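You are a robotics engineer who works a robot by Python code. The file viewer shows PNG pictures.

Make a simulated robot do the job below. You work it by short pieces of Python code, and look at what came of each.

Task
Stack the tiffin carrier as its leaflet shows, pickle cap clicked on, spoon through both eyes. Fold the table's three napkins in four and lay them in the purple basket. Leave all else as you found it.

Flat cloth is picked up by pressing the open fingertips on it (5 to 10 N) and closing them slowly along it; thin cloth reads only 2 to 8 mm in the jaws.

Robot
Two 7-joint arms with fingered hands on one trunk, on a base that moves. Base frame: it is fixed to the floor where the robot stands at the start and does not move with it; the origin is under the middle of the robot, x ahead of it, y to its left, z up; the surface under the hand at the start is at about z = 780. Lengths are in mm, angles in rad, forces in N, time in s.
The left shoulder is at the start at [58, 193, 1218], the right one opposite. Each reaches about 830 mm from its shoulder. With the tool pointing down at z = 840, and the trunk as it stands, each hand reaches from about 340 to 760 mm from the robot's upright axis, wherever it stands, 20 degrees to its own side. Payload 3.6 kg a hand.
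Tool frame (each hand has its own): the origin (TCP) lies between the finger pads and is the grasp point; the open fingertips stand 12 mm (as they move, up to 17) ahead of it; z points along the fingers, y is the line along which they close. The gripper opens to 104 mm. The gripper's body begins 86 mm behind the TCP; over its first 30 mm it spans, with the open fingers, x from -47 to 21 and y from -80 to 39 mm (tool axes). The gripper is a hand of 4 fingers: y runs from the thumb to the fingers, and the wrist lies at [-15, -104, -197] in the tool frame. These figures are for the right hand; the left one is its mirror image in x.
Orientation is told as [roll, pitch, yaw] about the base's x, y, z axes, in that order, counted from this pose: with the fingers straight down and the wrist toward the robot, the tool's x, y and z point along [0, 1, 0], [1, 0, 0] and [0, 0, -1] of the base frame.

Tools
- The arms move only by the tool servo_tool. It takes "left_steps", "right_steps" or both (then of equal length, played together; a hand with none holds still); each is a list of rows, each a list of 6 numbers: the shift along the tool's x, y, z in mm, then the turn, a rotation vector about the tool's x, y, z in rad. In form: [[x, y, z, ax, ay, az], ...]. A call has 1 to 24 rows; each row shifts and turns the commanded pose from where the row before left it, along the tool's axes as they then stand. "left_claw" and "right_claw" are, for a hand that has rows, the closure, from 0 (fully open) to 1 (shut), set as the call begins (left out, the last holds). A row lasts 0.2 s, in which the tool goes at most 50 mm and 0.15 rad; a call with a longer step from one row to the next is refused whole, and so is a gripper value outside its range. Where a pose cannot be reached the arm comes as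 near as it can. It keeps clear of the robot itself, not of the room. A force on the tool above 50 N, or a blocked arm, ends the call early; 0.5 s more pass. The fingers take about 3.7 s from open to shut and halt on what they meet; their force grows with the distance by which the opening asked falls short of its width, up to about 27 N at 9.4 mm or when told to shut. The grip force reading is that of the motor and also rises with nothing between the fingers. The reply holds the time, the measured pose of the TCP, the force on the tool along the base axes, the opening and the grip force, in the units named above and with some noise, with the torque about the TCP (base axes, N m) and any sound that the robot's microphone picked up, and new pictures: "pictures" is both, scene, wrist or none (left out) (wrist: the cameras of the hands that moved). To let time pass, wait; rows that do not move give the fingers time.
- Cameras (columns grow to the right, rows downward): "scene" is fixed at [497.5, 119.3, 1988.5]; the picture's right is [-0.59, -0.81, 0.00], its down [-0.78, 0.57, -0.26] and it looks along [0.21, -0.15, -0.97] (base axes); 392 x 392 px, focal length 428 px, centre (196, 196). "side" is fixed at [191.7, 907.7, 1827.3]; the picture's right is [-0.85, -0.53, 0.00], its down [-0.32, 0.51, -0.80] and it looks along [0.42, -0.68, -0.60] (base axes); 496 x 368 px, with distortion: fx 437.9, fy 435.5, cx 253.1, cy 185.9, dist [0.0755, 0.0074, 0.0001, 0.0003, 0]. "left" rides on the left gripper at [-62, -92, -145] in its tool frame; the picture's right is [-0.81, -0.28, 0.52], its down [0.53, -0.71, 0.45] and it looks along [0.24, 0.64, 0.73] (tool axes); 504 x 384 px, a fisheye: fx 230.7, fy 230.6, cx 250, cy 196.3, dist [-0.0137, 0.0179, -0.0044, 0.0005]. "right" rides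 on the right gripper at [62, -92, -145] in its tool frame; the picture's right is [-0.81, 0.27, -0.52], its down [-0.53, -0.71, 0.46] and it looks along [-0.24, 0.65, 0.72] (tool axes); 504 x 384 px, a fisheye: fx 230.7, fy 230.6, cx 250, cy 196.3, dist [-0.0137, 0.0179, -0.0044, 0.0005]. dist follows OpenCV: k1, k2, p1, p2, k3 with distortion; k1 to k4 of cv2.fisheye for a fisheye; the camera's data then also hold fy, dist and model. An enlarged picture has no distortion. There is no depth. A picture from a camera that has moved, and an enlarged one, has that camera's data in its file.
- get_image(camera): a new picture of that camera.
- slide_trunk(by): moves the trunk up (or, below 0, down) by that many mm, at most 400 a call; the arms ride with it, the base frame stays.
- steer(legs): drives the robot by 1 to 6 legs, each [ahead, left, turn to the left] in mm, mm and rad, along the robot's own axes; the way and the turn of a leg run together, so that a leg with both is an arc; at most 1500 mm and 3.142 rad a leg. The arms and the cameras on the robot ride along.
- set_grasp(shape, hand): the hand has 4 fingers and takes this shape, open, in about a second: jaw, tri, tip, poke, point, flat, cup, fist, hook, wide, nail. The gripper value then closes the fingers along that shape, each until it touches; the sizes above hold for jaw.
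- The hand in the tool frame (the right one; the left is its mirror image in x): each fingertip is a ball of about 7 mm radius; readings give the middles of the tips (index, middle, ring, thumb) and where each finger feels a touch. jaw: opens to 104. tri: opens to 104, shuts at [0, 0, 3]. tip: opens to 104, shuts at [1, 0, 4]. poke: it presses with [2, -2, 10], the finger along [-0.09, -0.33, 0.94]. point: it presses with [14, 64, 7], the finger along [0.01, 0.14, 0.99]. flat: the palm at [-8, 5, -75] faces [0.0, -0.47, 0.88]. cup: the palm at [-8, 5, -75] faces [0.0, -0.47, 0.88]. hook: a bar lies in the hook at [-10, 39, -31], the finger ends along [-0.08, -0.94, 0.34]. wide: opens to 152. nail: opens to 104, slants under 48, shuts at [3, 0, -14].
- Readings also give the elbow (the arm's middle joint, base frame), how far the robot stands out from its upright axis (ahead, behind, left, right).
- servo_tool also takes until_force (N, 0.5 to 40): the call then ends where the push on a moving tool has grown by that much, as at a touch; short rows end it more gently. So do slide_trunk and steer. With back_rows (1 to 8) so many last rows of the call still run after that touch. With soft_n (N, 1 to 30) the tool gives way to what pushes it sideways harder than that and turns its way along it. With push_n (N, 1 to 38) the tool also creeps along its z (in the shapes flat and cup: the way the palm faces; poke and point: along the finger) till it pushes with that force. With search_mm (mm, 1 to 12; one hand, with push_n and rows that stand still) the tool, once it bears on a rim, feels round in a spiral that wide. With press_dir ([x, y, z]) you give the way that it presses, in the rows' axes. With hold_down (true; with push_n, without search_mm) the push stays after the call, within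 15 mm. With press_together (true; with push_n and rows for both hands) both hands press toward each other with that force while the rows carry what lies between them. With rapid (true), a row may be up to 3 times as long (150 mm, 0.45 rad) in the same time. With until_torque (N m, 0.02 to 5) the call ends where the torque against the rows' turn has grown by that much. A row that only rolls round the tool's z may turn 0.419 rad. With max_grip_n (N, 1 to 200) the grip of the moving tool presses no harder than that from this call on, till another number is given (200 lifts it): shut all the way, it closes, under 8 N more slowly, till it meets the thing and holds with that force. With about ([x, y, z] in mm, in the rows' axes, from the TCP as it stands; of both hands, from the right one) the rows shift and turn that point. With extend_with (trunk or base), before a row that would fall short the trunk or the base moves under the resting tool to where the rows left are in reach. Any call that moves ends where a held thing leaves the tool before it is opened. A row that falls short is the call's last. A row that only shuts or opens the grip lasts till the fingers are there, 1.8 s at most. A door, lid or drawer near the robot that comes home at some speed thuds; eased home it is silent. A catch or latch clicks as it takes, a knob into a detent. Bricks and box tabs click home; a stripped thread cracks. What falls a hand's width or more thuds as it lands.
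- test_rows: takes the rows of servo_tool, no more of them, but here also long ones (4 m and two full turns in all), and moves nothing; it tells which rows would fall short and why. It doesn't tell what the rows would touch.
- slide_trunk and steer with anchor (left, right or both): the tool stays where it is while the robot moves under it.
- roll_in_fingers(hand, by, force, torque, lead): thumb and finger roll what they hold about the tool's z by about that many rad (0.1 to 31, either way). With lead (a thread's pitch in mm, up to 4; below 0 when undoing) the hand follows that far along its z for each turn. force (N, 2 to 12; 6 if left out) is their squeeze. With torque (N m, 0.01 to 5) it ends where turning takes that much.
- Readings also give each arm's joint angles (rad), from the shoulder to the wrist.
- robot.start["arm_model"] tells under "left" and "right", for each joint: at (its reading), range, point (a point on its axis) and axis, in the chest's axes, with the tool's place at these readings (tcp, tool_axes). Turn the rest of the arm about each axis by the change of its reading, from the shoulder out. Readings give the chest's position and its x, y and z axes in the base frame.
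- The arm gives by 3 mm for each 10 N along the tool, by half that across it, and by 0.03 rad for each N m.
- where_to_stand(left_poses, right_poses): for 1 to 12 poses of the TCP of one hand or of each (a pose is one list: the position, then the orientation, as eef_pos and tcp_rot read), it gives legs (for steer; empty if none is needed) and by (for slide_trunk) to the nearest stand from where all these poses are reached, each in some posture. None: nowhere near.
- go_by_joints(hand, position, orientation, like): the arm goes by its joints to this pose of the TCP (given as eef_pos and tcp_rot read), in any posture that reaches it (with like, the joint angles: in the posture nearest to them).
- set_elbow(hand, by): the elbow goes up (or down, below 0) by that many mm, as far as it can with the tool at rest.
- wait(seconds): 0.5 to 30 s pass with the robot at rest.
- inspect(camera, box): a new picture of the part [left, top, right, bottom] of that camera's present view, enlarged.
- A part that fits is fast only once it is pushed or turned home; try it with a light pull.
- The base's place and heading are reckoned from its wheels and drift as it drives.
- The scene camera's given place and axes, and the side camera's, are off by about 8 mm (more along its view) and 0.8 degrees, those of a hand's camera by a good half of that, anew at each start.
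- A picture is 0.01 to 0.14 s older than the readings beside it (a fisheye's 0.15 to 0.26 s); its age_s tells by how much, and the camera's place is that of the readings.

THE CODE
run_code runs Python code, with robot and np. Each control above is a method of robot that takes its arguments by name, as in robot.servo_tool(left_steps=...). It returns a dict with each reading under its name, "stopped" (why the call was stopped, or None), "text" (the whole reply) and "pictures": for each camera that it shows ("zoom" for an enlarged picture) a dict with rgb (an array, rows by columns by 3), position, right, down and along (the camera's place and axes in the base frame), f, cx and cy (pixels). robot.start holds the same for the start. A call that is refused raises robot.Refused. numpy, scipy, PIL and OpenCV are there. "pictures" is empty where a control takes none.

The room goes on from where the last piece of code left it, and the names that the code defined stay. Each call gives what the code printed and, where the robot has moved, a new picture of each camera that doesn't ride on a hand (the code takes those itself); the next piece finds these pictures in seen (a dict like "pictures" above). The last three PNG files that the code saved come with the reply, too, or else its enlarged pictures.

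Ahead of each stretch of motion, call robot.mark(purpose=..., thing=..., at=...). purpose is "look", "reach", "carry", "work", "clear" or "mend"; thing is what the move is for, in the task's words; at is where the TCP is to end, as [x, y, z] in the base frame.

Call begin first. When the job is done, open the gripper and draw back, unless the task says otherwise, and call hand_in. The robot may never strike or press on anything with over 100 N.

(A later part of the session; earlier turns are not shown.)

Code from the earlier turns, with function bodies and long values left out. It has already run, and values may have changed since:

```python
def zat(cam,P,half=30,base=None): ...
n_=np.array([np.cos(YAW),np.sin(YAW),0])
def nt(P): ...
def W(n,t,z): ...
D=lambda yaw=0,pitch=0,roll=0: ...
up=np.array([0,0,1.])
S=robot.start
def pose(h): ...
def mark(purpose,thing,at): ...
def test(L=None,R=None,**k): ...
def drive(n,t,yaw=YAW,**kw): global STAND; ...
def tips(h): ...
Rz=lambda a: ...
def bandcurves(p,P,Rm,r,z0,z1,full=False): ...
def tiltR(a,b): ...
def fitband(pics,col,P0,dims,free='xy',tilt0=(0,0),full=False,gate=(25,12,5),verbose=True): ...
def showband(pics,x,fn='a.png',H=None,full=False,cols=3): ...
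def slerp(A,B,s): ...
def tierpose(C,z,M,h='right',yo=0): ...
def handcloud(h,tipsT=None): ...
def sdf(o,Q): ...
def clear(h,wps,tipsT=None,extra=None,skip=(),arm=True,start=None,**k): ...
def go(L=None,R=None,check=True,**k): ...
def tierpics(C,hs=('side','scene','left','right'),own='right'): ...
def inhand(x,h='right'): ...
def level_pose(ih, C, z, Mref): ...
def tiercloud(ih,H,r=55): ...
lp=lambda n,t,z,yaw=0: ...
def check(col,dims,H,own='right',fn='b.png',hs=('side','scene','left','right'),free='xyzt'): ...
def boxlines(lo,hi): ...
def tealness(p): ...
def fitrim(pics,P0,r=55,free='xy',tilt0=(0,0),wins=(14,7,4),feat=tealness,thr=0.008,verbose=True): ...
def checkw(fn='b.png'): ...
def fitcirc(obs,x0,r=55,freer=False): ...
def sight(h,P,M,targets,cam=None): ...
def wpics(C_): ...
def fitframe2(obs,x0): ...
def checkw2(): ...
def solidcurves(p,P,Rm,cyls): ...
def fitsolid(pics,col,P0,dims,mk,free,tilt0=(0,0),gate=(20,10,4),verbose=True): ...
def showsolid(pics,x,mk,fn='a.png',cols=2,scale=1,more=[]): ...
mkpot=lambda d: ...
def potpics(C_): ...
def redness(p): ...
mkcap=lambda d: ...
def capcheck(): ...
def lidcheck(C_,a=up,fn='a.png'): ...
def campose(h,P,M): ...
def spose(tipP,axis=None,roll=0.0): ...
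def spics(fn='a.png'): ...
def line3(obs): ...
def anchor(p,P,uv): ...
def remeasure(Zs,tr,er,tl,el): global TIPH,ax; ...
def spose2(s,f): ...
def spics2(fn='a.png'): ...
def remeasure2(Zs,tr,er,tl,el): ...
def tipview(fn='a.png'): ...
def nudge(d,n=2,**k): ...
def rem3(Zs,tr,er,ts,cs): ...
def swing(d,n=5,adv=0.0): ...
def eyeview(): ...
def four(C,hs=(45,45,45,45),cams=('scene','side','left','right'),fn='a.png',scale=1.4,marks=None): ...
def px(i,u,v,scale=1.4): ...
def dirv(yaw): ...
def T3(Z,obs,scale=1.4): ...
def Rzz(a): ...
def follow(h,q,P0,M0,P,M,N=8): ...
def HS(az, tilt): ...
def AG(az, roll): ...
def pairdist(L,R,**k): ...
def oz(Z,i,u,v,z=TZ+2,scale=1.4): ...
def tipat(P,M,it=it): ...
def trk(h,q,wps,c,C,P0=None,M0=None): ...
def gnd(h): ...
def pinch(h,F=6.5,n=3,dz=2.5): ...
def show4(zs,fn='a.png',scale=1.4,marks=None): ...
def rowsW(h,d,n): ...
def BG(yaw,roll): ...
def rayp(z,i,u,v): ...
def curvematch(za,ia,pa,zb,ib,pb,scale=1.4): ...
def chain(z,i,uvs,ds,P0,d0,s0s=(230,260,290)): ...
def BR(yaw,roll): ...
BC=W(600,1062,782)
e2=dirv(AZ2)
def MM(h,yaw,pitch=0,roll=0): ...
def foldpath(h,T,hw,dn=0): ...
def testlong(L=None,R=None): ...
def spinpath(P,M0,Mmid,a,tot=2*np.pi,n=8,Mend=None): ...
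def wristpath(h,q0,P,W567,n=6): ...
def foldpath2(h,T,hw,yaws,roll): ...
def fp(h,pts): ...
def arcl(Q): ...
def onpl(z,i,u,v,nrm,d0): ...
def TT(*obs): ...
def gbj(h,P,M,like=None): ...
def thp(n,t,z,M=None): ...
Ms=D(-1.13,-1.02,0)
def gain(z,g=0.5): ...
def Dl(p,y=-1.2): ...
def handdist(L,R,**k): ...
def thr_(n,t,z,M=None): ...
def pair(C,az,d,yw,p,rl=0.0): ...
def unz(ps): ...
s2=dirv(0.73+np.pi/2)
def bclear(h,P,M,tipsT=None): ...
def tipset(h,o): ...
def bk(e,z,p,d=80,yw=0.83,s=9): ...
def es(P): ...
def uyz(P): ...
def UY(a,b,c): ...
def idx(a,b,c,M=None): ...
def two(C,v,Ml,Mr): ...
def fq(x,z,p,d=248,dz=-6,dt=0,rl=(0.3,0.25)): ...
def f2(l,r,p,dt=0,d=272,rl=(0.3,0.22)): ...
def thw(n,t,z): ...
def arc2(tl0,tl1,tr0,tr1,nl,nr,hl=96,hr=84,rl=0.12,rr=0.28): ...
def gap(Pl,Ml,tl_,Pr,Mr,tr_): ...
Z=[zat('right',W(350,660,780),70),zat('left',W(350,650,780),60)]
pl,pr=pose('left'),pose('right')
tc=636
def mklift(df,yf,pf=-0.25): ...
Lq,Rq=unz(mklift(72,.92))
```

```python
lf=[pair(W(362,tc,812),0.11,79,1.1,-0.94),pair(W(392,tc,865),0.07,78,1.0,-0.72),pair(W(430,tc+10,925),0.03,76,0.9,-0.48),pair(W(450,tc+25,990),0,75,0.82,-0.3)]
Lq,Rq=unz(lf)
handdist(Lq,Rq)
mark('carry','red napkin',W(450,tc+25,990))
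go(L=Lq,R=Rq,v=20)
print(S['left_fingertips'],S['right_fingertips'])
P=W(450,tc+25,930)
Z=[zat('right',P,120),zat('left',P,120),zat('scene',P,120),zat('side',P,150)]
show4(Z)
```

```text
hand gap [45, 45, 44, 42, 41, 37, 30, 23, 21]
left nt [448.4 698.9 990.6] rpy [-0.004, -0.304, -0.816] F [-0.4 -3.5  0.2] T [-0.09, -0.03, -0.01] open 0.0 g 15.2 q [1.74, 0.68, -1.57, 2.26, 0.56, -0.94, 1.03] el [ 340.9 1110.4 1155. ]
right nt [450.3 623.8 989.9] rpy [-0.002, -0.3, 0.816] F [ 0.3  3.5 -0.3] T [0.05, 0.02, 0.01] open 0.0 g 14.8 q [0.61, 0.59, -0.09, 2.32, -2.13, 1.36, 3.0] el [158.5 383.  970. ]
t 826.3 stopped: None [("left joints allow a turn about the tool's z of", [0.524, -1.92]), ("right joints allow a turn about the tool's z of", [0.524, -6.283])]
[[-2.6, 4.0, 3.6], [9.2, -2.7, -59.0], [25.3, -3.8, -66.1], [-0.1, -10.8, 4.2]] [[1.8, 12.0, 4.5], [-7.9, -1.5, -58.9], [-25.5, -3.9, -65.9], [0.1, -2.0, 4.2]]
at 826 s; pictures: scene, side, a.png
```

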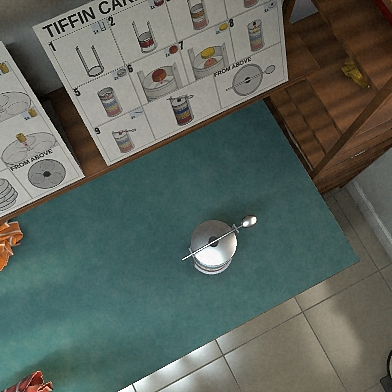

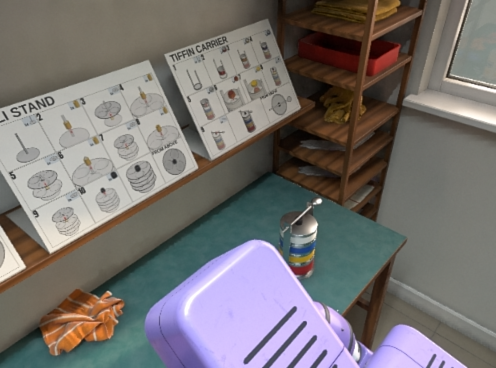

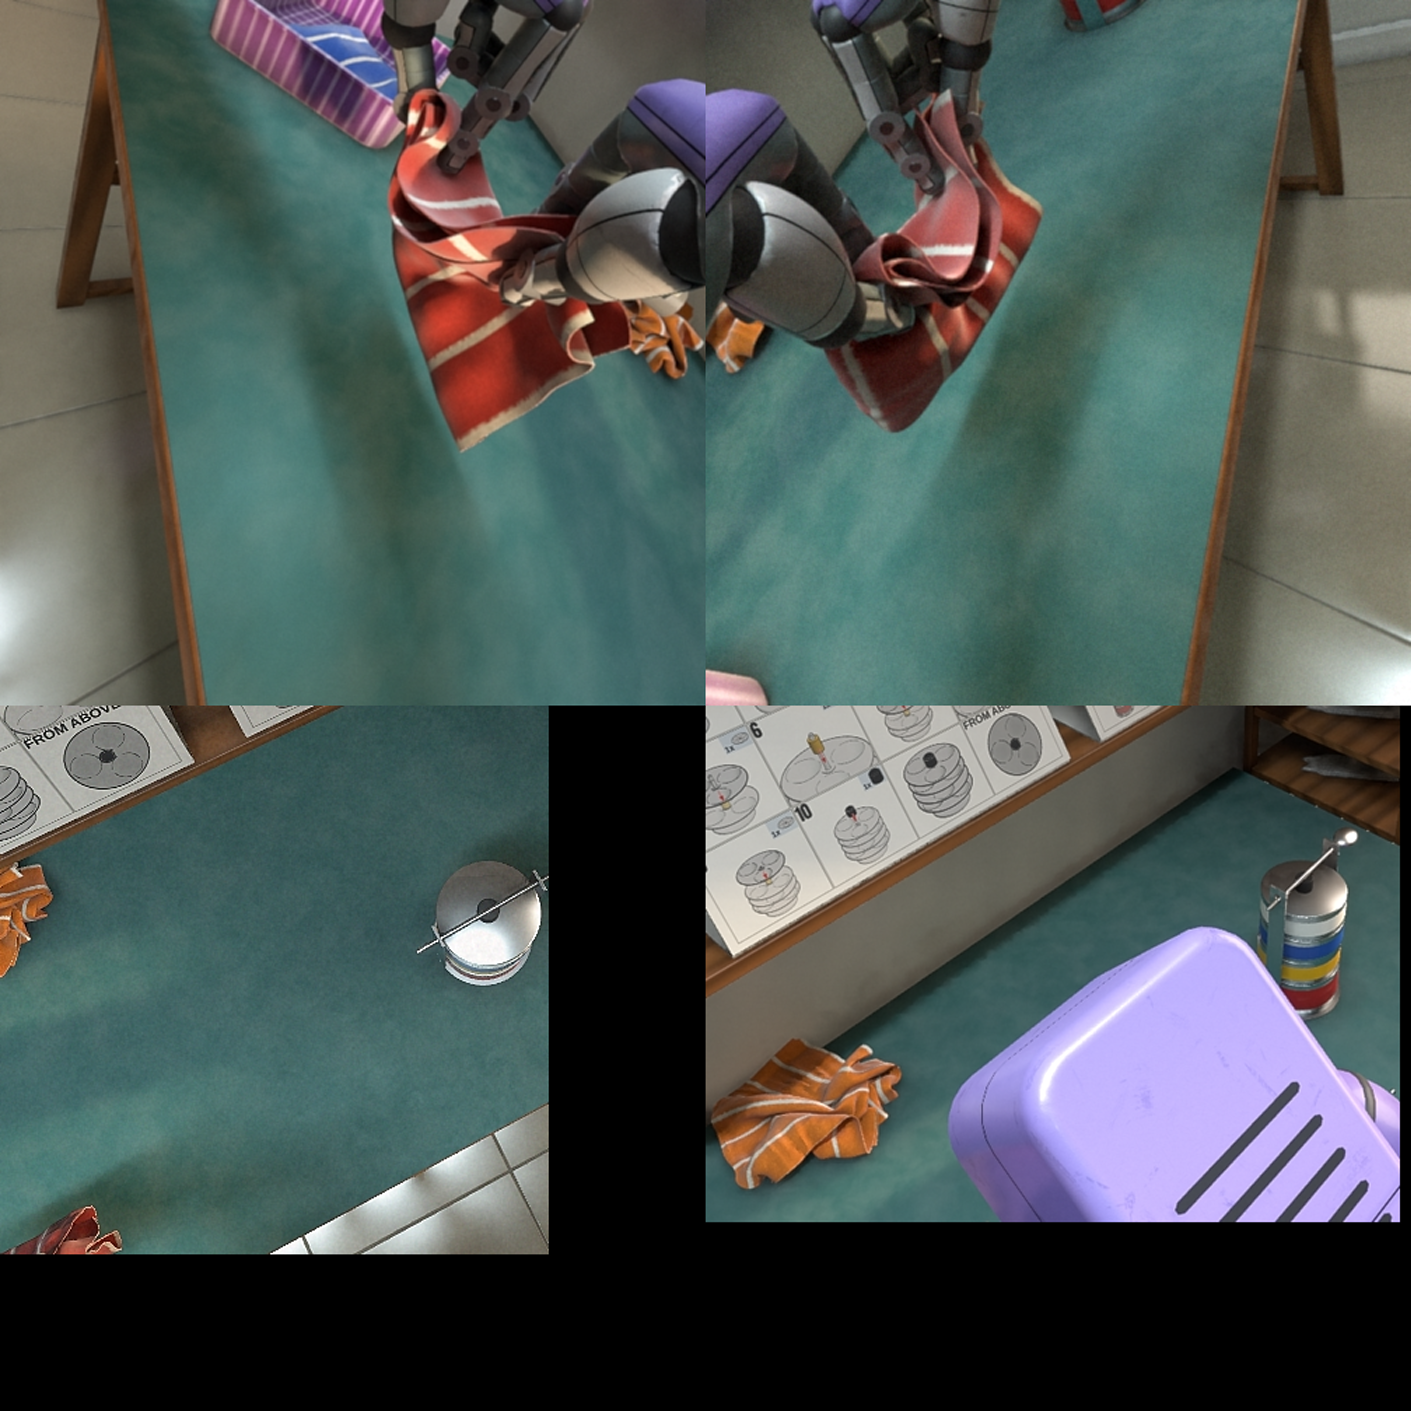

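```python
print(T3(Z,{0:(460,450),1:(1041,210)}))
P=W(430,650,900)
Z=[zat('right',P,95),zat('left',P,95),zat('scene',W(440,600,900),50),zat('right',W(450,630,985),50)]
show4(Z)
```

```text
[453.3 584.8 903.2] [1.1, 1.1]
[535.6 510.5 903.2]
at 826 s; pictures: a.png
```

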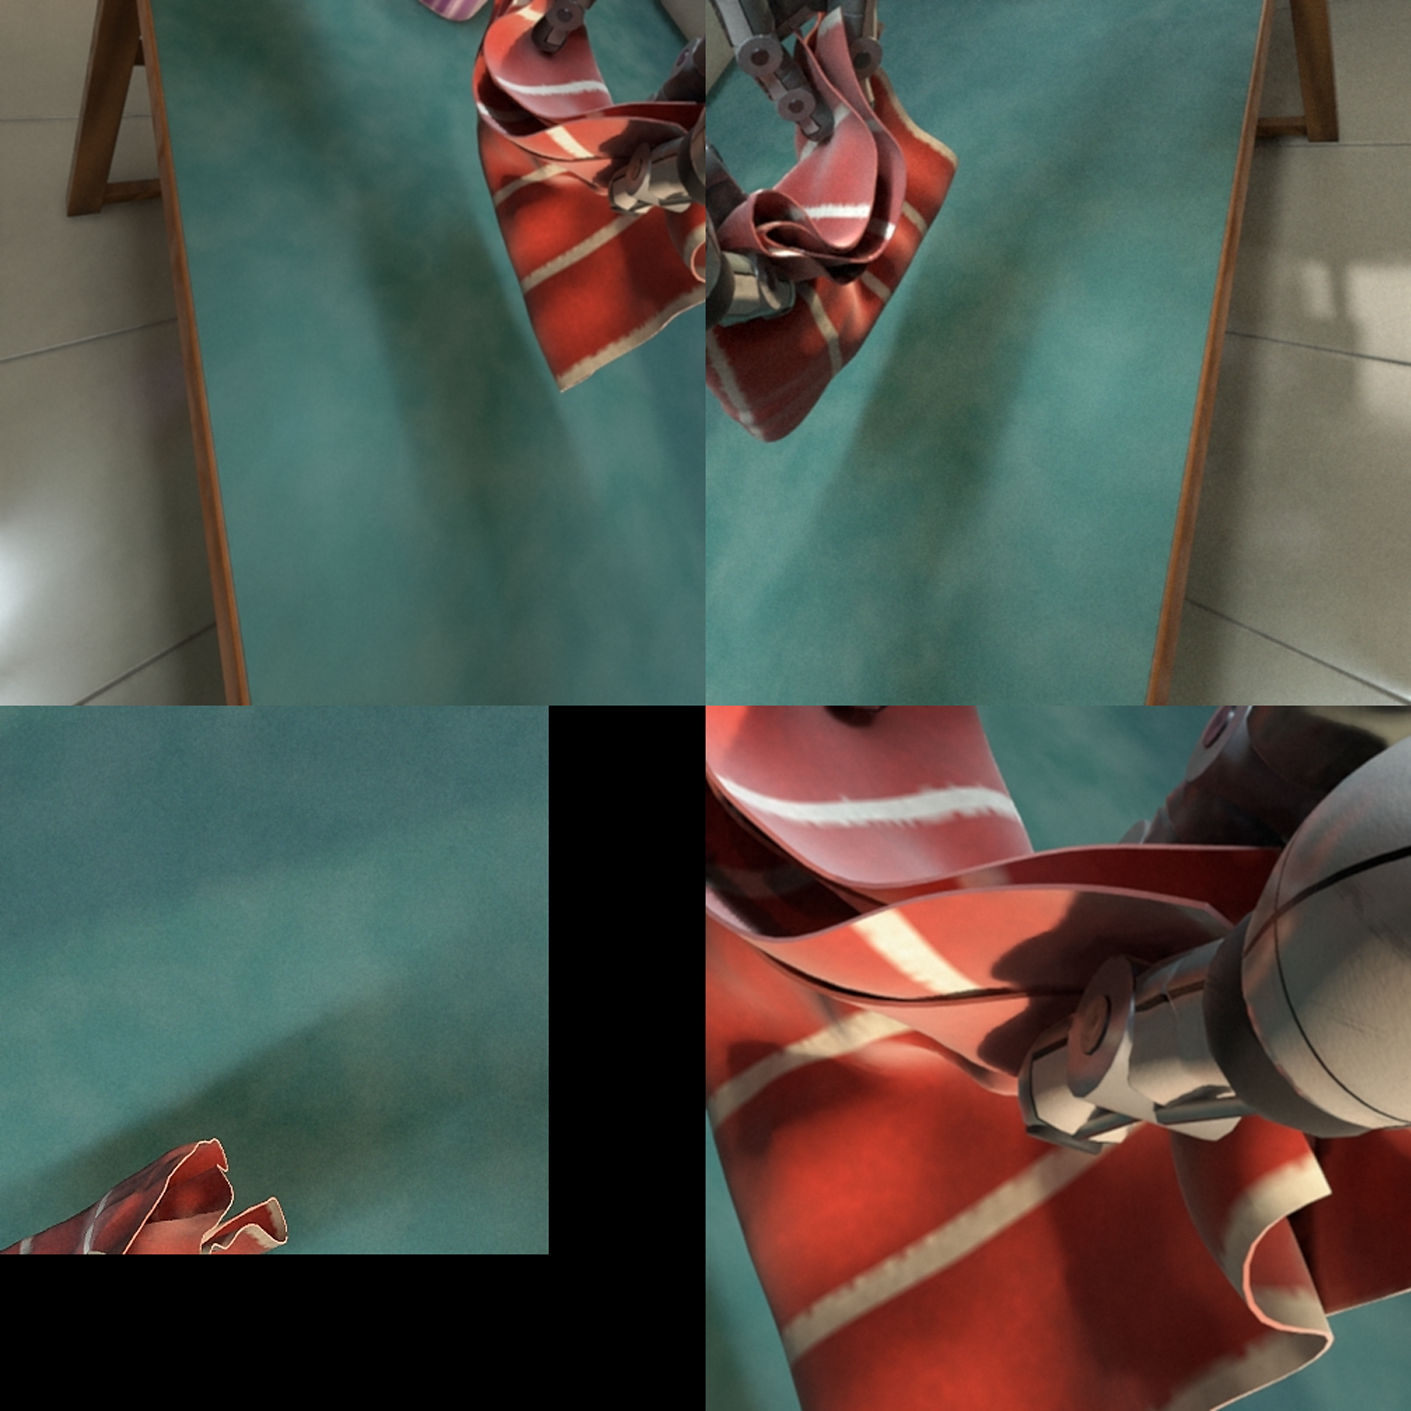

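```python
print(T3(Z,{0:(562,390),1:(957,160)}))
print(T3(Z,{3:(1330,1192),2:(203,1240)}))
print(T3(Z,{3:(1330,1340),2:(285,1240)}))
print(onpl(Z[1],1,770,440,n_,float(W(450,0,0)@n_)))
print(S['robot x, y, heading'], nt(np.array([*S['robot x, y, heading'][:2],0])))
print([nt(p[0]) for p in bk(35,1010,-0.25,75)])
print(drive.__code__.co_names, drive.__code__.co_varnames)
```

```text
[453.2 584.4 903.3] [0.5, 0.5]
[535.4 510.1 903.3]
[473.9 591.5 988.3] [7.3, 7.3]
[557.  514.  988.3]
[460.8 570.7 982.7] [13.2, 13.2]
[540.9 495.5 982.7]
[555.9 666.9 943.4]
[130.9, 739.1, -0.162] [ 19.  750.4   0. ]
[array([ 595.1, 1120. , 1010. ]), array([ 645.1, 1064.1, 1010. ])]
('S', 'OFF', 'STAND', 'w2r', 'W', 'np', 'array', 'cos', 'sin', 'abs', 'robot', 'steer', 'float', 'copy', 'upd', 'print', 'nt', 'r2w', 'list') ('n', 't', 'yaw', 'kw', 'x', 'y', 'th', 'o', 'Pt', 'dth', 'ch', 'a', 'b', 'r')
at 826 s; pictures: none, as the robot has not moved
```

```python
print(T3(Z,{0:(497,199),1:(884,303)}))
print(T3(Z,{0:(524,288),1:(922,229)}))
Z=[zat('left',W(450,640,950),75),zat('right',W(450,620,950),75),zat('left',W(450,720,930),60),zat('right',W(460,590,950),60)]
show4([gain(z,0.7) for z in Z])
```

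```text
[459.3 667.5 904.6] [0.5, 0.5]
[553.9 591.3 904.6]
[456.6 626.1 902.4] [0.6, 0.6]
[545.1 550.8 902.4]
at 826 s; pictures: a.png
```

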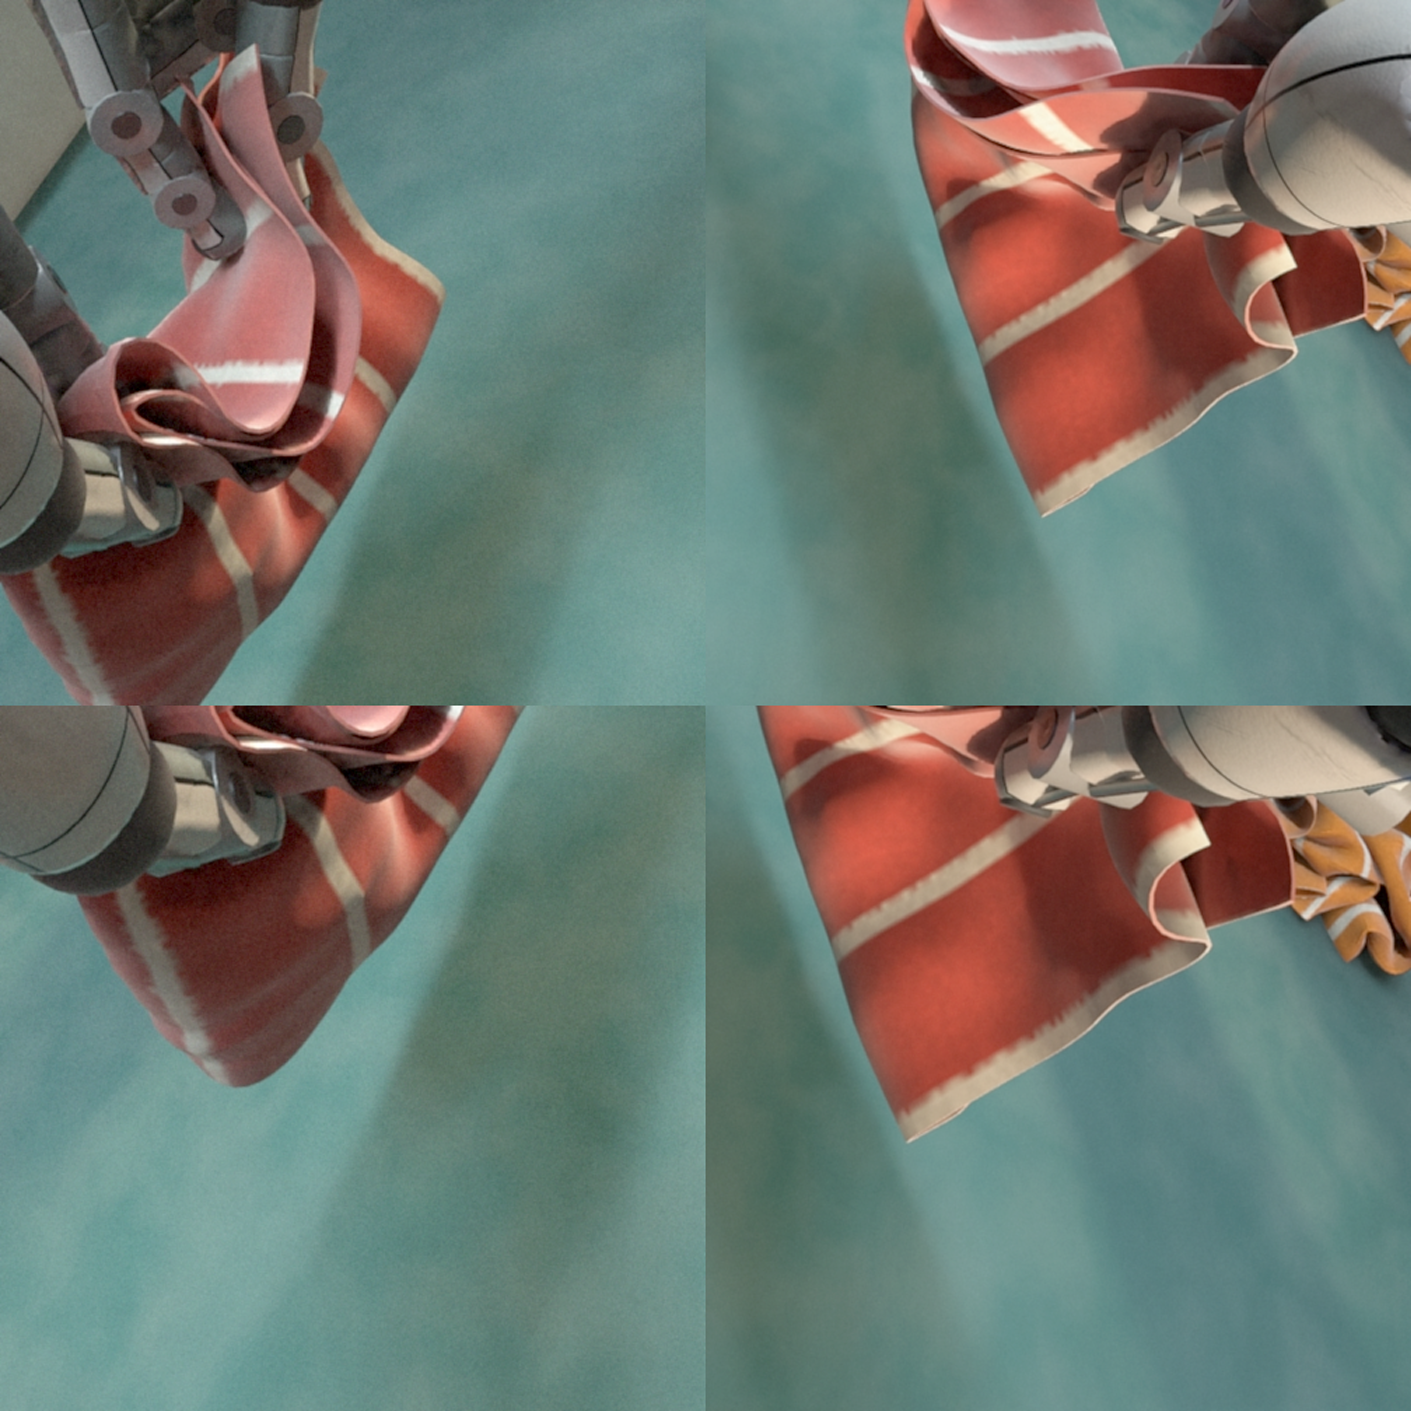

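```python
o=curvematch(Z[1],1,[(1043,517),(1130,465),(1210,410),(1296,350),(1250,320),(1295,265)],Z[0],0,[(442,295),(430,272),(380,243),(345,185),(320,148),(303,160),(303,200)])
o=curvematch(Z[0],0,[(255,45),(275,140),(320,225),(358,300),(345,410),(300,455),(240,455)],Z[1],1,[(1250,120),(1225,100),(1130,88),(1050,100),(990,120),(950,112),(912,70),(908,20)])
o=curvematch(Z[0],0,[(190,80),(215,140),(280,210),(315,280),(300,390),(260,432),(215,405)],Z[1],1,[(1270,68),(1150,65),(1060,82),(990,70),(940,30),(925,0)])
```

```text
(1043, 517) -> (442, 295) [455. 584. 901.] 0.6
(1130, 465) -> (382, 244) [466. 583. 925.] 0.0
(1210, 410) -> (336, 171) [465. 583. 956.] 0.0
(1296, 350) -> (303, 160) [475. 585. 970.] 7.0
(1250, 320) -> (303, 160) [465. 594. 975.] 3.8
(1295, 265) -> (305, 159) [462. 599. 986.] 10.9
(255, 45) -> (1231, 105) [ 431.  620. 1026.] 0.0
(275, 140) -> (1130, 88) [ 427.  635. 1012.] 0.1
(320, 225) -> (1040, 103) [421. 644. 996.] 0.0
(358, 300) -> (968, 116) [416. 652. 981.] 0.0
(345, 410) -> (912, 70) [416. 672. 971.] 0.3
(300, 455) -> (943, 105) [436. 674. 953.] 0.0
(240, 455) -> (1002, 116) [459. 674. 946.] 0.1
(190, 80) -> (1253, 68) [ 445.  628. 1026.] 0.1
(215, 140) -> (1179, 66) [ 440.  637. 1016.] 0.1
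(280, 210) -> (1076, 79) [ 427.  645. 1002.] 0.1
(315, 280) -> (1000, 72) [419. 655. 992.] 0.0
(300, 390) -> (940, 30) [420. 675. 981.] 0.0
(260, 432) -> (964, 49) [435. 679. 969.] 0.0
(215, 405) -> (1029, 77) [454. 672. 966.] 0.1
at 826 s; pictures: none, as the robot has not moved
```

```python
sh=W(150,880,0)-W(19,750.4,0)
pb=bk(35,1010,-0.25,73,.83,0)
tgt=[(pb[0][0]-sh,pb[0][1]),(pb[1][0]-sh,pb[1][1])]
mid=pair(W(465,800,1005),0.33,73,0.83,-0.27)
Lq,Rq=unz([mid,tgt])
handdist(Lq,Rq); test(L=Lq,R=Rq)
clear('left',Lq); clear('right',Rq)
```

```text
hand gap [21, 19, 16, 15, 14, 14, 14, 15, 16, 17]
10 rows every row is in reach
left fingertips at the last pose, as now bent (base frame): [[629.0, 892.0, 1007.0], [610.0, 908.0, 1066.0], [612.0, 925.0, 1073.0], [617.0, 897.0, 1003.0]]
right fingertips at the last pose, as now bent (base frame): [[662.0, 847.0, 1007.0], [667.0, 816.0, 1066.0], [683.0, 809.0, 1072.0], [662.0, 833.0, 1005.0]]
left 9 rows; clearances {} max q4 2.46 ikerr 0.0
right 10 rows; clearances {} max q4 2.31 ikerr 0.0
at 826 s; pictures: scene, side
```

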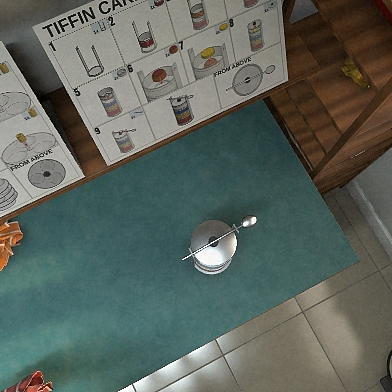

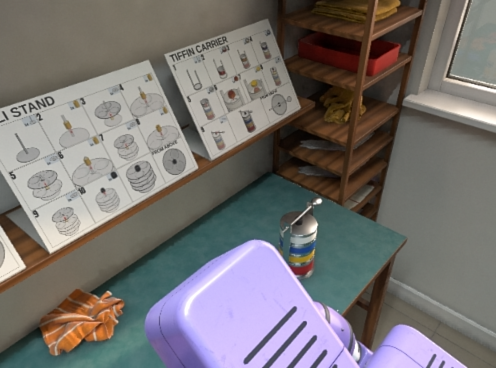

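```python
mark('carry','red napkin',(pb[0][0]+pb[1][0])/2)
go(L=Lq,R=Rq,v=25)
drive(150,880)
P=(pose('left')[0]+pose('right')[0])/2
Z=[zat('right',P-up*120,150),zat('left',P-up*120,150),zat('side',P-up*100,150)]
show4([gain(z,0.75) for z in Z])
```

```text
left nt [ 471.5  984.1 1010.1] rpy [0.005, -0.25, -0.102] F [ 0.6 -1.6  0.2] T [-0.07, -0.06, -0.03] open 0.0 g 15.0 q [1.72, 1.4, -1.47, 2.43, 0.61, -1.03, 1.18] el [ 167.1 1242.9 1200. ]
right nt [ 518.   929.6 1009.1] rpy [0.005, -0.25, 1.563] F [-1.   1.8  0. ] T [0.0, 0.04, 0.0] open 0.0 g 14.4 q [1.38, -0.06, -0.73, 1.3, -1.94, 1.34, 2.5] el [ 348.7  590.6 1062. ]
t 829.7 stopped: None [("left joints allow a turn about the tool's z of", [4.014, -1.745]), ("right joints allow a turn about the tool's z of", [0.698, -0.873])]
left nt [ 620.7 1110.5 1009.9] rpy [0.005, -0.25, -0.114] F [ 0.4 -2.   0.5] T [-0.03, -0.07, 0.02] open 0.0 g 15.3 q [1.72, 1.4, -1.47, 2.43, 0.61, -1.03, 1.18] el [ 320.8 1370.3 1200. ]
right nt [ 666.4 1055.4 1008.6] rpy [0.004, -0.25, 1.551] F [-1.1  1.9  0. ] T [-0.01, 0.03, -0.01] open 0.0 g 15.7 q [1.38, -0.06, -0.73, 1.3, -1.94, 1.34, 2.5] el [ 494.7  715.  1061. ]
t 831.9 stopped: None []
base [164.4 876.9   0. ] [304.7, 840.9, -0.173] [570.0, 260.0, 560.0, 260.0]
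at 832 s; pictures: scene, side, a.png
```

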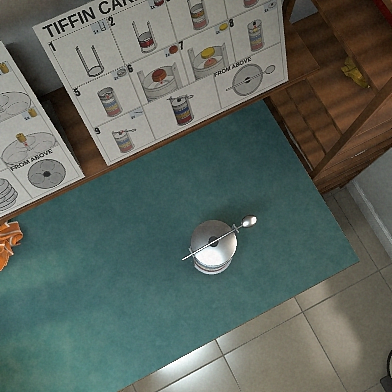

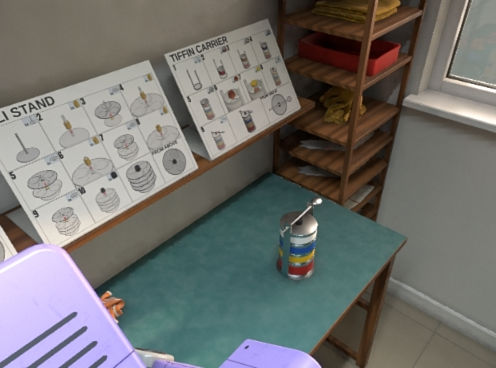

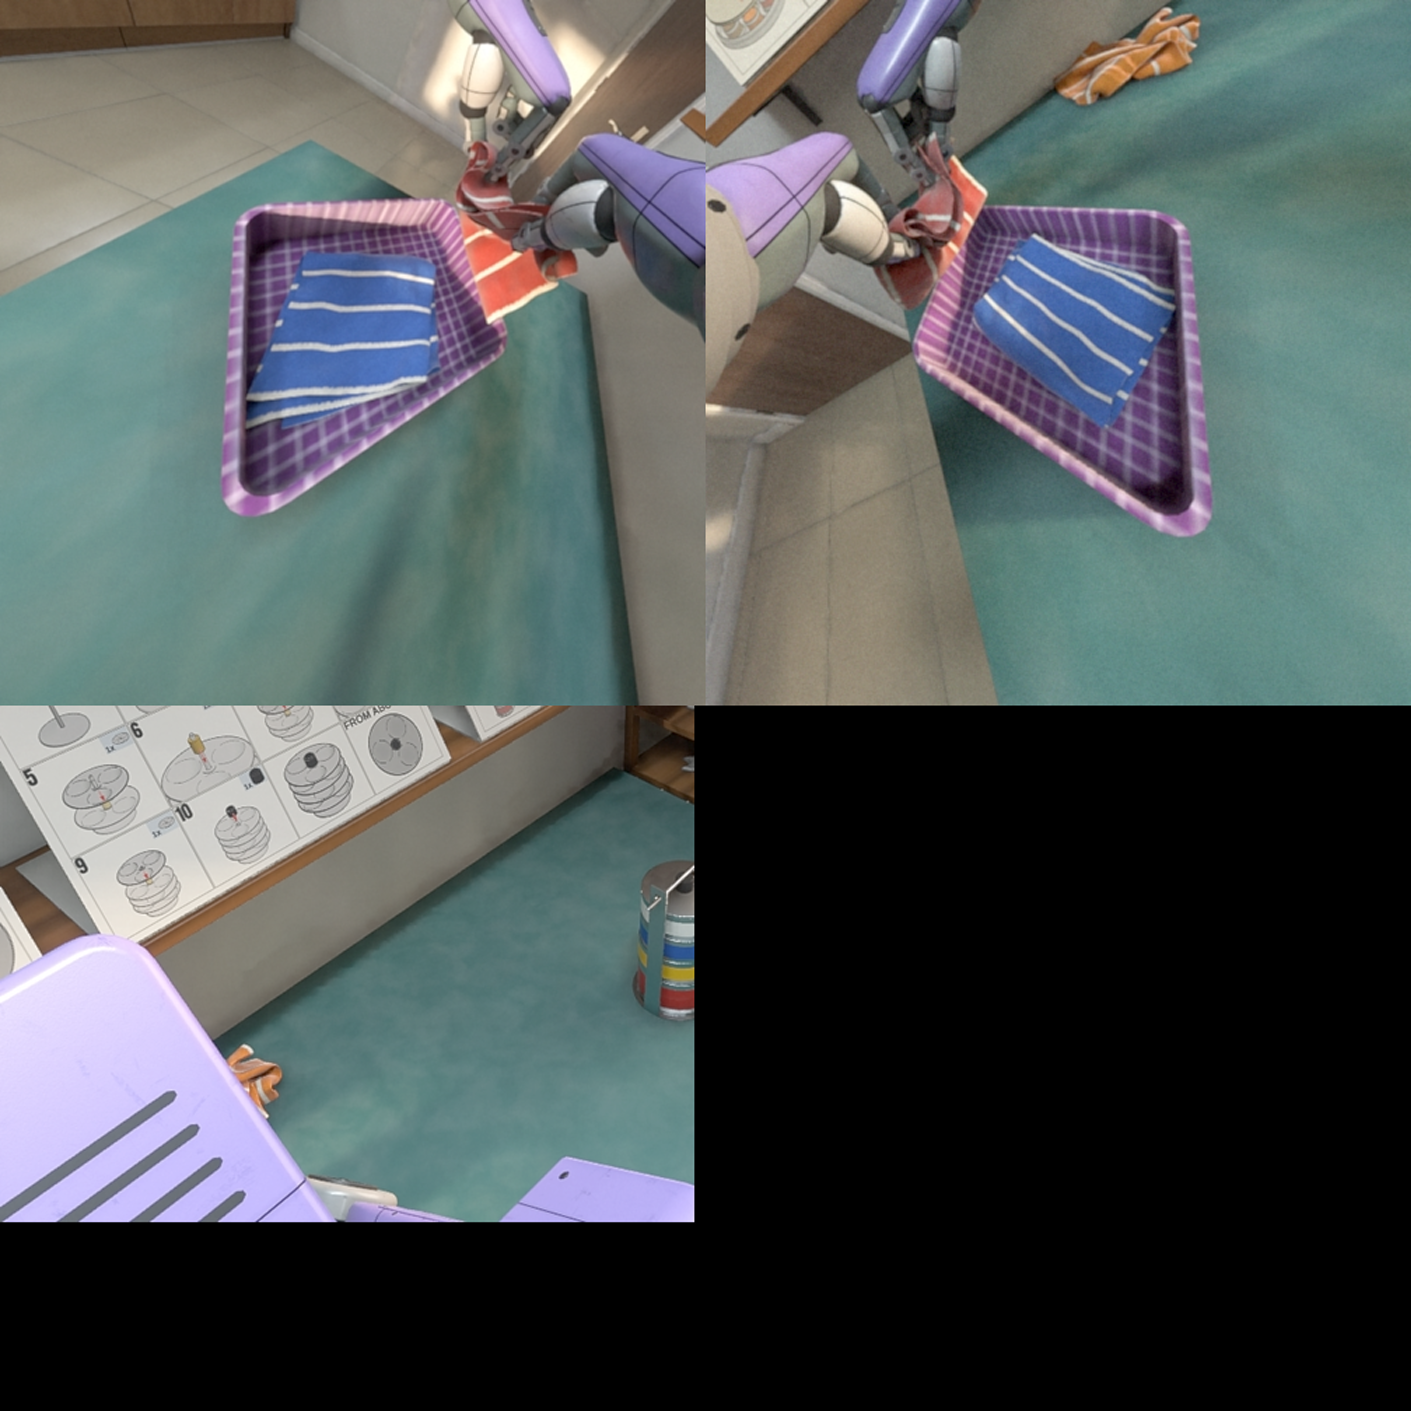

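```python
print(T3(Z,{0:(243,213),1:(1196,524)}))
print(T3(Z,{0:(240,506),1:(1178,219)}))
print(T3(Z,{0:(450,204),1:(919,356)}))
for i,u,v in [(0,243,213),(0,240,506),(0,502,350),(0,450,204),(1,1196,524),(1,1178,219),(1,919,356)]:
    print(oz(Z,i,u,v,848))
print('blue')
print(T3(Z,{0:(304,254),1:(1104,426)}))
print(T3(Z,{0:(426,378),1:(1033,236)}))
print(T3(Z,{0:(435,280),1:(985,296)}))
print(T3(Z,{0:(489,321),1:(985,190)}))
```

```text
[ 454.3 1062.1  853.3] [0.1, 0.1]
[607.9 982.3 853.3]
[591.6 910.4 855.4] [1.5, 1.5]
[721.  811.7 855.4]
[ 615.1 1213.7  840.5] [4.1, 4.1]
[ 789.6 1108.1  840.5]
[605.6 985.2 848. ]
[722.3 812.1 848. ]
[898.7 917.7 848. ]
[ 791.3 1104.4  848. ]
[607.5 982.5 848. ]
[722.  806.6 848. ]
[ 781.5 1102.3  848. ]
blue
[ 503.4 1075.3  798.2] [0.4, 0.4]
[658.4 988.  798.2]
[ 685.8 1003.8  805.3] [0.7, 0.7]
[828.1 890.1 805.3]
[ 651.  1107.8  804.8] [1.8, 1.8]
[809.2 998.1 804.8]
[ 688.4 1025.7  930.3] [0.6, 0.6]
[833.9 911.3 930.3]
at 832 s; pictures: none, as the robot has not moved
```

```python
cs=np.array([[606.5,984,848],[722,809.5,848],[898.7,917.7,848],[787,1103.5,848]])
print([nt(c) for c in cs], nt(cs.mean(0)), BC, nt(BC))
BC=np.array([*cs.mean(0)[:2],BC[2]])
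lay=[bk(60,960,-.22,73,.83,-7),bk(78,918,-.22,73,.83,-7),bk(76,892,-.22,73,.83,-7),bk(40,880,-.27,74,.83,-7),bk(-5,861,-.36,75,.83,-7),bk(-42,836,-.42,77,.83,-7)]
print([(int(bclear('left',*p[0])[0]),int(bclear('right',*p[1])[0])) for p in lay])
Lq,Rq=unz(lay)
handdist(Lq,Rq); test(L=Lq,R=Rq)
clear('left',Lq,skip=('basket',)); clear('right',Rq,skip=('basket',))
```

```text
[array([ 452.6, 1063.6,  848. ]), array([592.9, 908.3, 848. ]), array([ 751.5, 1041.7,  848. ]), array([ 613.3, 1208.7,  848. ])] [ 602.6 1055.6  848. ] [752.  960.4 782. ] [ 600. 1062.  782.]
[(109, 107), (63, 62), (42, 39), (65, 58), (50, 41), (26, 21)]
hand gap [15, 15, 15, 16, 20, 25, 30, 31]
8 rows every row is in reach
left fingertips at the last pose, as now bent (base frame): [[718.0, 945.0, 834.0], [690.0, 964.0, 889.0], [691.0, 980.0, 895.0], [707.0, 950.0, 828.0]]
right fingertips at the last pose, as now bent (base frame): [[755.0, 896.0, 837.0], [758.0, 856.0, 889.0], [774.0, 848.0, 895.0], [754.0, 883.0, 832.0]]
left 8 rows; clearances {'table': (40, 7, 24)} max q4 2.41 ikerr 0.0
right 8 rows; clearances {'table': (44, 7, 24)} max q4 1.47 ikerr 0.0
at 832 s; pictures: scene, side
```

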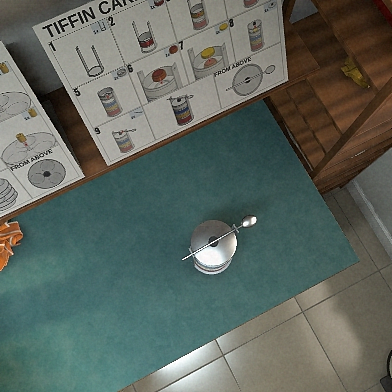

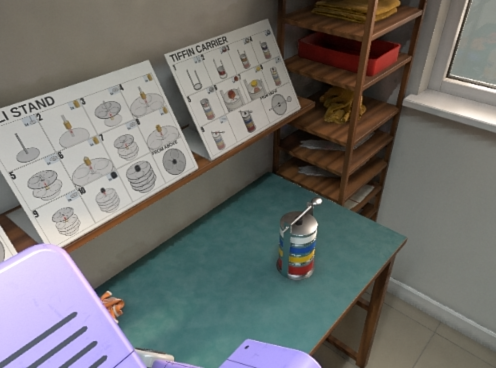

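```python
mark('carry','red napkin',(lay[-1][0][0]+lay[-1][1][0])/2)
Lq,Rq=unz(lay[:3]+[bk(62,882,-.24,73,.83,-7)])
go(L=Lq,R=Rq,v=16)
P=(pose('left')[0]+pose('right')[0])/2
Z=[zat('right',P-up*55,100),zat('left',P-up*55,100)]
show4([gain(z,0.75) for z in Z])
```

```text
left nt [ 629.1 1118.7  882.4] rpy [0.005, -0.237, -0.104] F [ 1.4 -2.3  0.4] T [-0.07, -0.06, -0.03] open 0.0 g 15.6 q [1.43, 1.29, -1.6, 2.21, 0.15, -0.86, 1.42] el [ 339.9 1358.  1158. ]
right nt [ 677.7 1064.7  881.6] rpy [-0.003, -0.239, 1.56] F [-2.   2.3  0. ] T [0.01, 0.02, -0.02] open 0.0 g 15.0 q [1.48, 0.02, -1.26, 1.02, -1.5, 0.87, 2.24] el [ 504.3  698.2 1076. ]
t 834.6 stopped: None [("left joints allow a turn about the tool's z of", [0.524, -1.92]), ("right joints allow a turn about the tool's z of", [0.349, -0.349])]
at 835 s; pictures: scene, side, a.png
```

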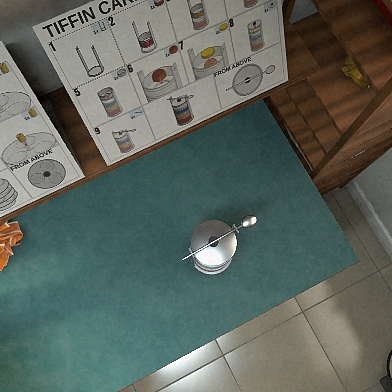

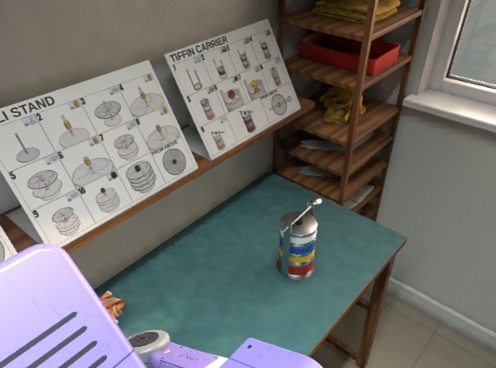

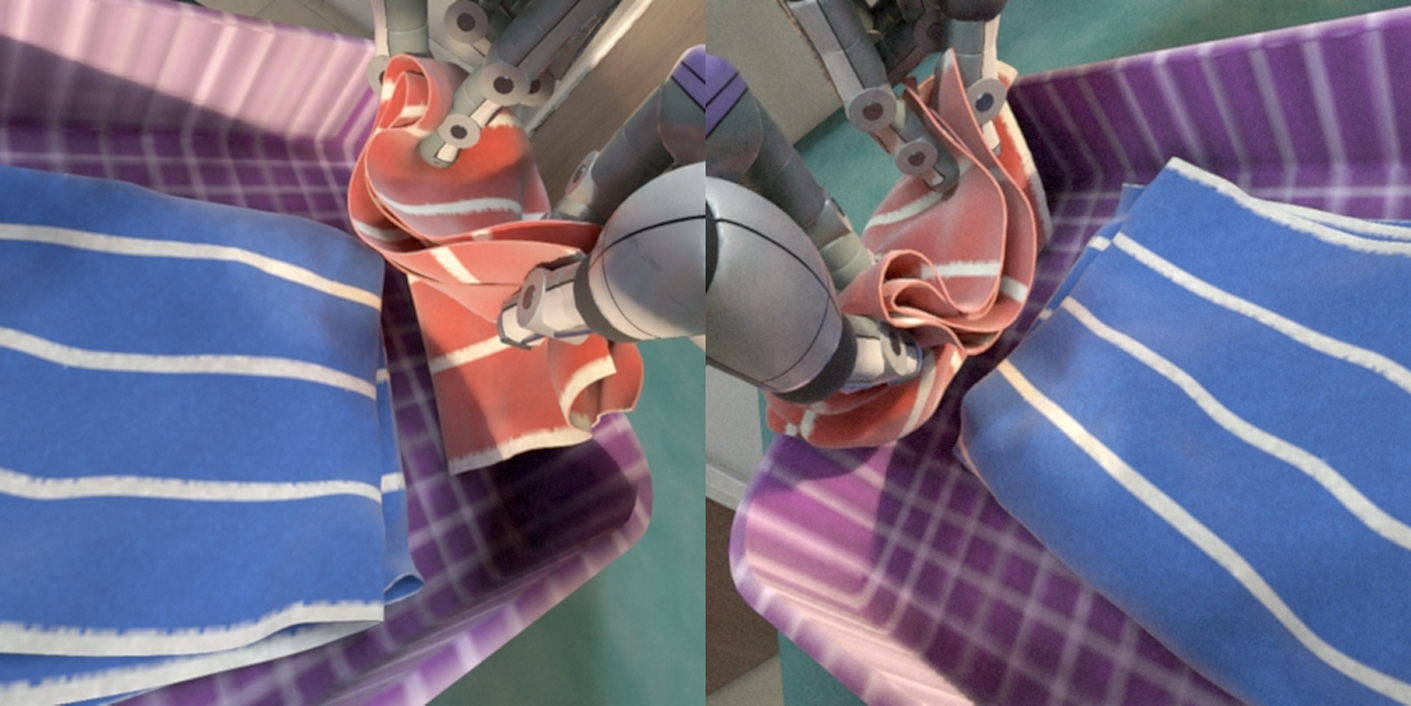

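```python
def esz(P): 
    q=P-BC; return np.round([q@e2,q@s2,P[2]])
import io,contextlib
def T3q(Z,o):
    b=io.StringIO()
    with contextlib.redirect_stdout(b): P=T3(Z,o)
    print(esz(P),b.getvalue().strip())
    return P
T3q(Z,{0:(450,472),1:(1049,235)})
T3q(Z,{0:(383,620),1:(1172,159)})
T3q(Z,{0:(381,497),1:(1115,238)})
T3q(Z,{0:(376,393),1:(1066,300)})
T3q(Z,{0:(381,303),1:(1002,364)})
for z in (785,800,820,840): print(z,esz(oz(Z,0,450,472,z)),esz(oz(Z,1,860,446,z)),esz(oz(Z,1,790,430,z)))
print(esz(pose('left')[0]),esz(pose('right')[0]))
```

```text
[ 79. -65. 792.] [ 704.9 1059.8  792.4] [0.5, 0.5]
[ 27. -97. 806.] [ 687.1 1001.7  806.2] [0.1, 0.1]
[ 47. -64. 794.] [ 679.9 1039.1  794.2] [0.1, 0.1]
[ 57. -29. 798.] [ 664.5 1071.4  797.7] [0.2, 0.2]
[ 72.   5. 802.] [ 652.5 1107.1  801.5] [0.1, 0.1]
785 [ 84. -64. 785.] [139.  53. 785.] [189.  59. 785.]
800 [ 73. -66. 800.] [125.  55. 800.] [172.  61. 800.]
820 [ 58. -68. 820.] [106.  58. 820.] [148.  63. 820.]
840 [ 43. -71. 840.] [ 87.  60. 840.] [125.  65. 840.]
[ 62.  29. 882.] [ 62. -43. 882.]
at 835 s; pictures: none, as the robot has not moved
```

```python
lay2=[bk(35,868,-.28,74,.83,-5),bk(-5,852,-.36,75,.83,-4),bk(-40,834,-.42,77,.83,-4)]
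print([(int(bclear('left',*p[0])[0]),int(bclear('right',*p[1])[0])) for p in lay2])
Lq,Rq=unz(lay2)
go(L=Lq,R=Rq,v=12)
P=(pose('left')[0]+pose('right')[0])/2
Z=[zat('right',P-up*25+e2*35,110),zat('left',P-up*25+e2*35,110)]
show4([gain(z,0.75) for z in Z])
```

```text
[(57, 51), (42, 36), (26, 22)]
left nt [ 549.6 1053.9  833.9] rpy [-0.003, -0.417, -0.098] F [ 1.1 -1.9  0.3] T [-0.08, -0.07, -0.05] open 0.0 g 15.2 q [1.09, 1.14, -1.7, 2.33, -0.55, -1.18, 1.78] el [ 336.6 1339.3 1095. ]
right nt [600.5 997.6 834.3] rpy [0.005, -0.421, 1.555] F [-1.4  2.1  0. ] T [-0.02, 0.03, 0.01] open 0.0 g 14.9 q [1.19, 0.37, -1.22, 1.47, -1.46, 0.7, 2.14] el [ 442.5  591.8 1011. ]
t 837.3 stopped: None [("left joints allow a turn about the tool's z of", [1.396, -2.094]), ("right joints allow a turn about the tool's z of", [0.175, -4.712])]
at 837 s; pictures: scene, side, a.png
```

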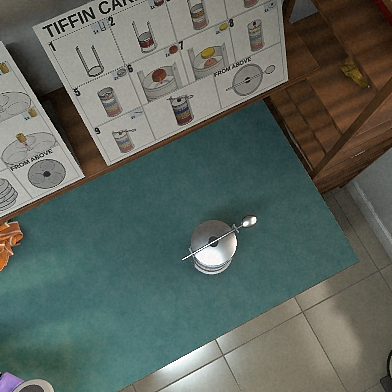

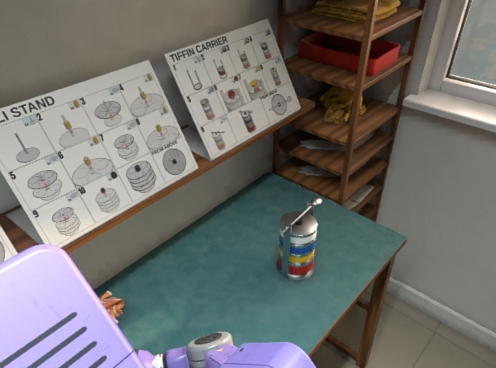

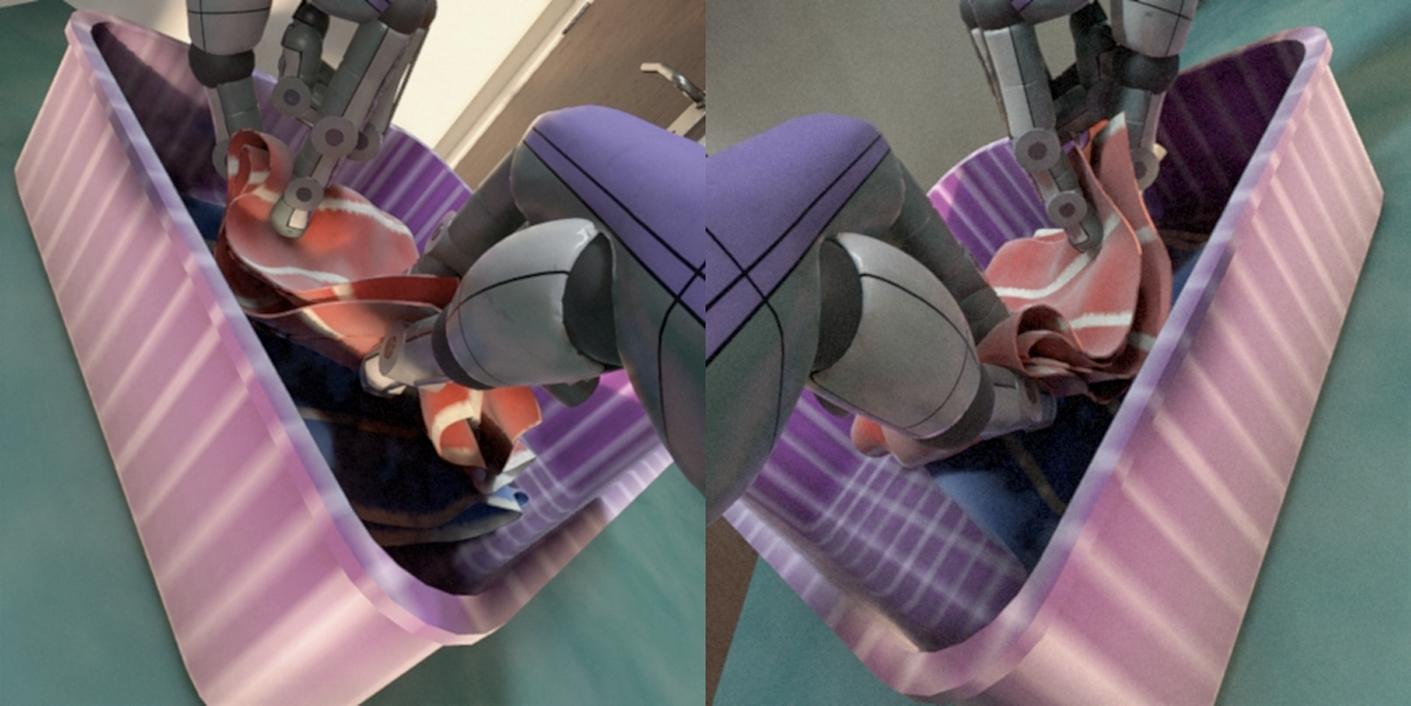

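```python
pl,pr=pose('left'),pose('right')
Lr=[(pl[0]-26*pl[1][:,2],D(-.14,-.42)),(W(552,1076,884),D(-.3,-.38)),(W(590,1088,925),D(-.4,-.25)),(W(610,1090,985),D(-.45,-.05))]
Rr=[(pr[0]-30*pr[1][:,2],pr[1]),(pr[0]-60*pr[1][:,2],pr[1]),(W(612,950,935),D(1.4,-.32)),(W(610,925,985),D(1.2,-.2))]
print([int(bclear('left',*p,tipsT=tipset('left',22))[0]) for p in Lr],[int(bclear('right',*p,tipsT=tipset('right',22))[0]) for p in Rr])
handdist(Lr,Rr); test(L=Lr,R=Rr)
```

```text
[35, 44, 83, 141] [32, 39, 69, 119]
hand gap [38, 56, 73, 85, 95, 104, 107]
7 rows every row is in reach
left fingertips at the last pose, as now bent (base frame): [[781.0, 974.0, 982.0], [779.0, 989.0, 1044.0], [787.0, 1003.0, 1051.0], [771.0, 983.0, 981.0]]
right fingertips at the last pose, as now bent (base frame): [[756.0, 825.0, 983.0], [751.0, 797.0, 1043.0], [764.0, 786.0, 1049.0], [751.0, 812.0, 981.0]]
at 837 s; pictures: scene, side
```

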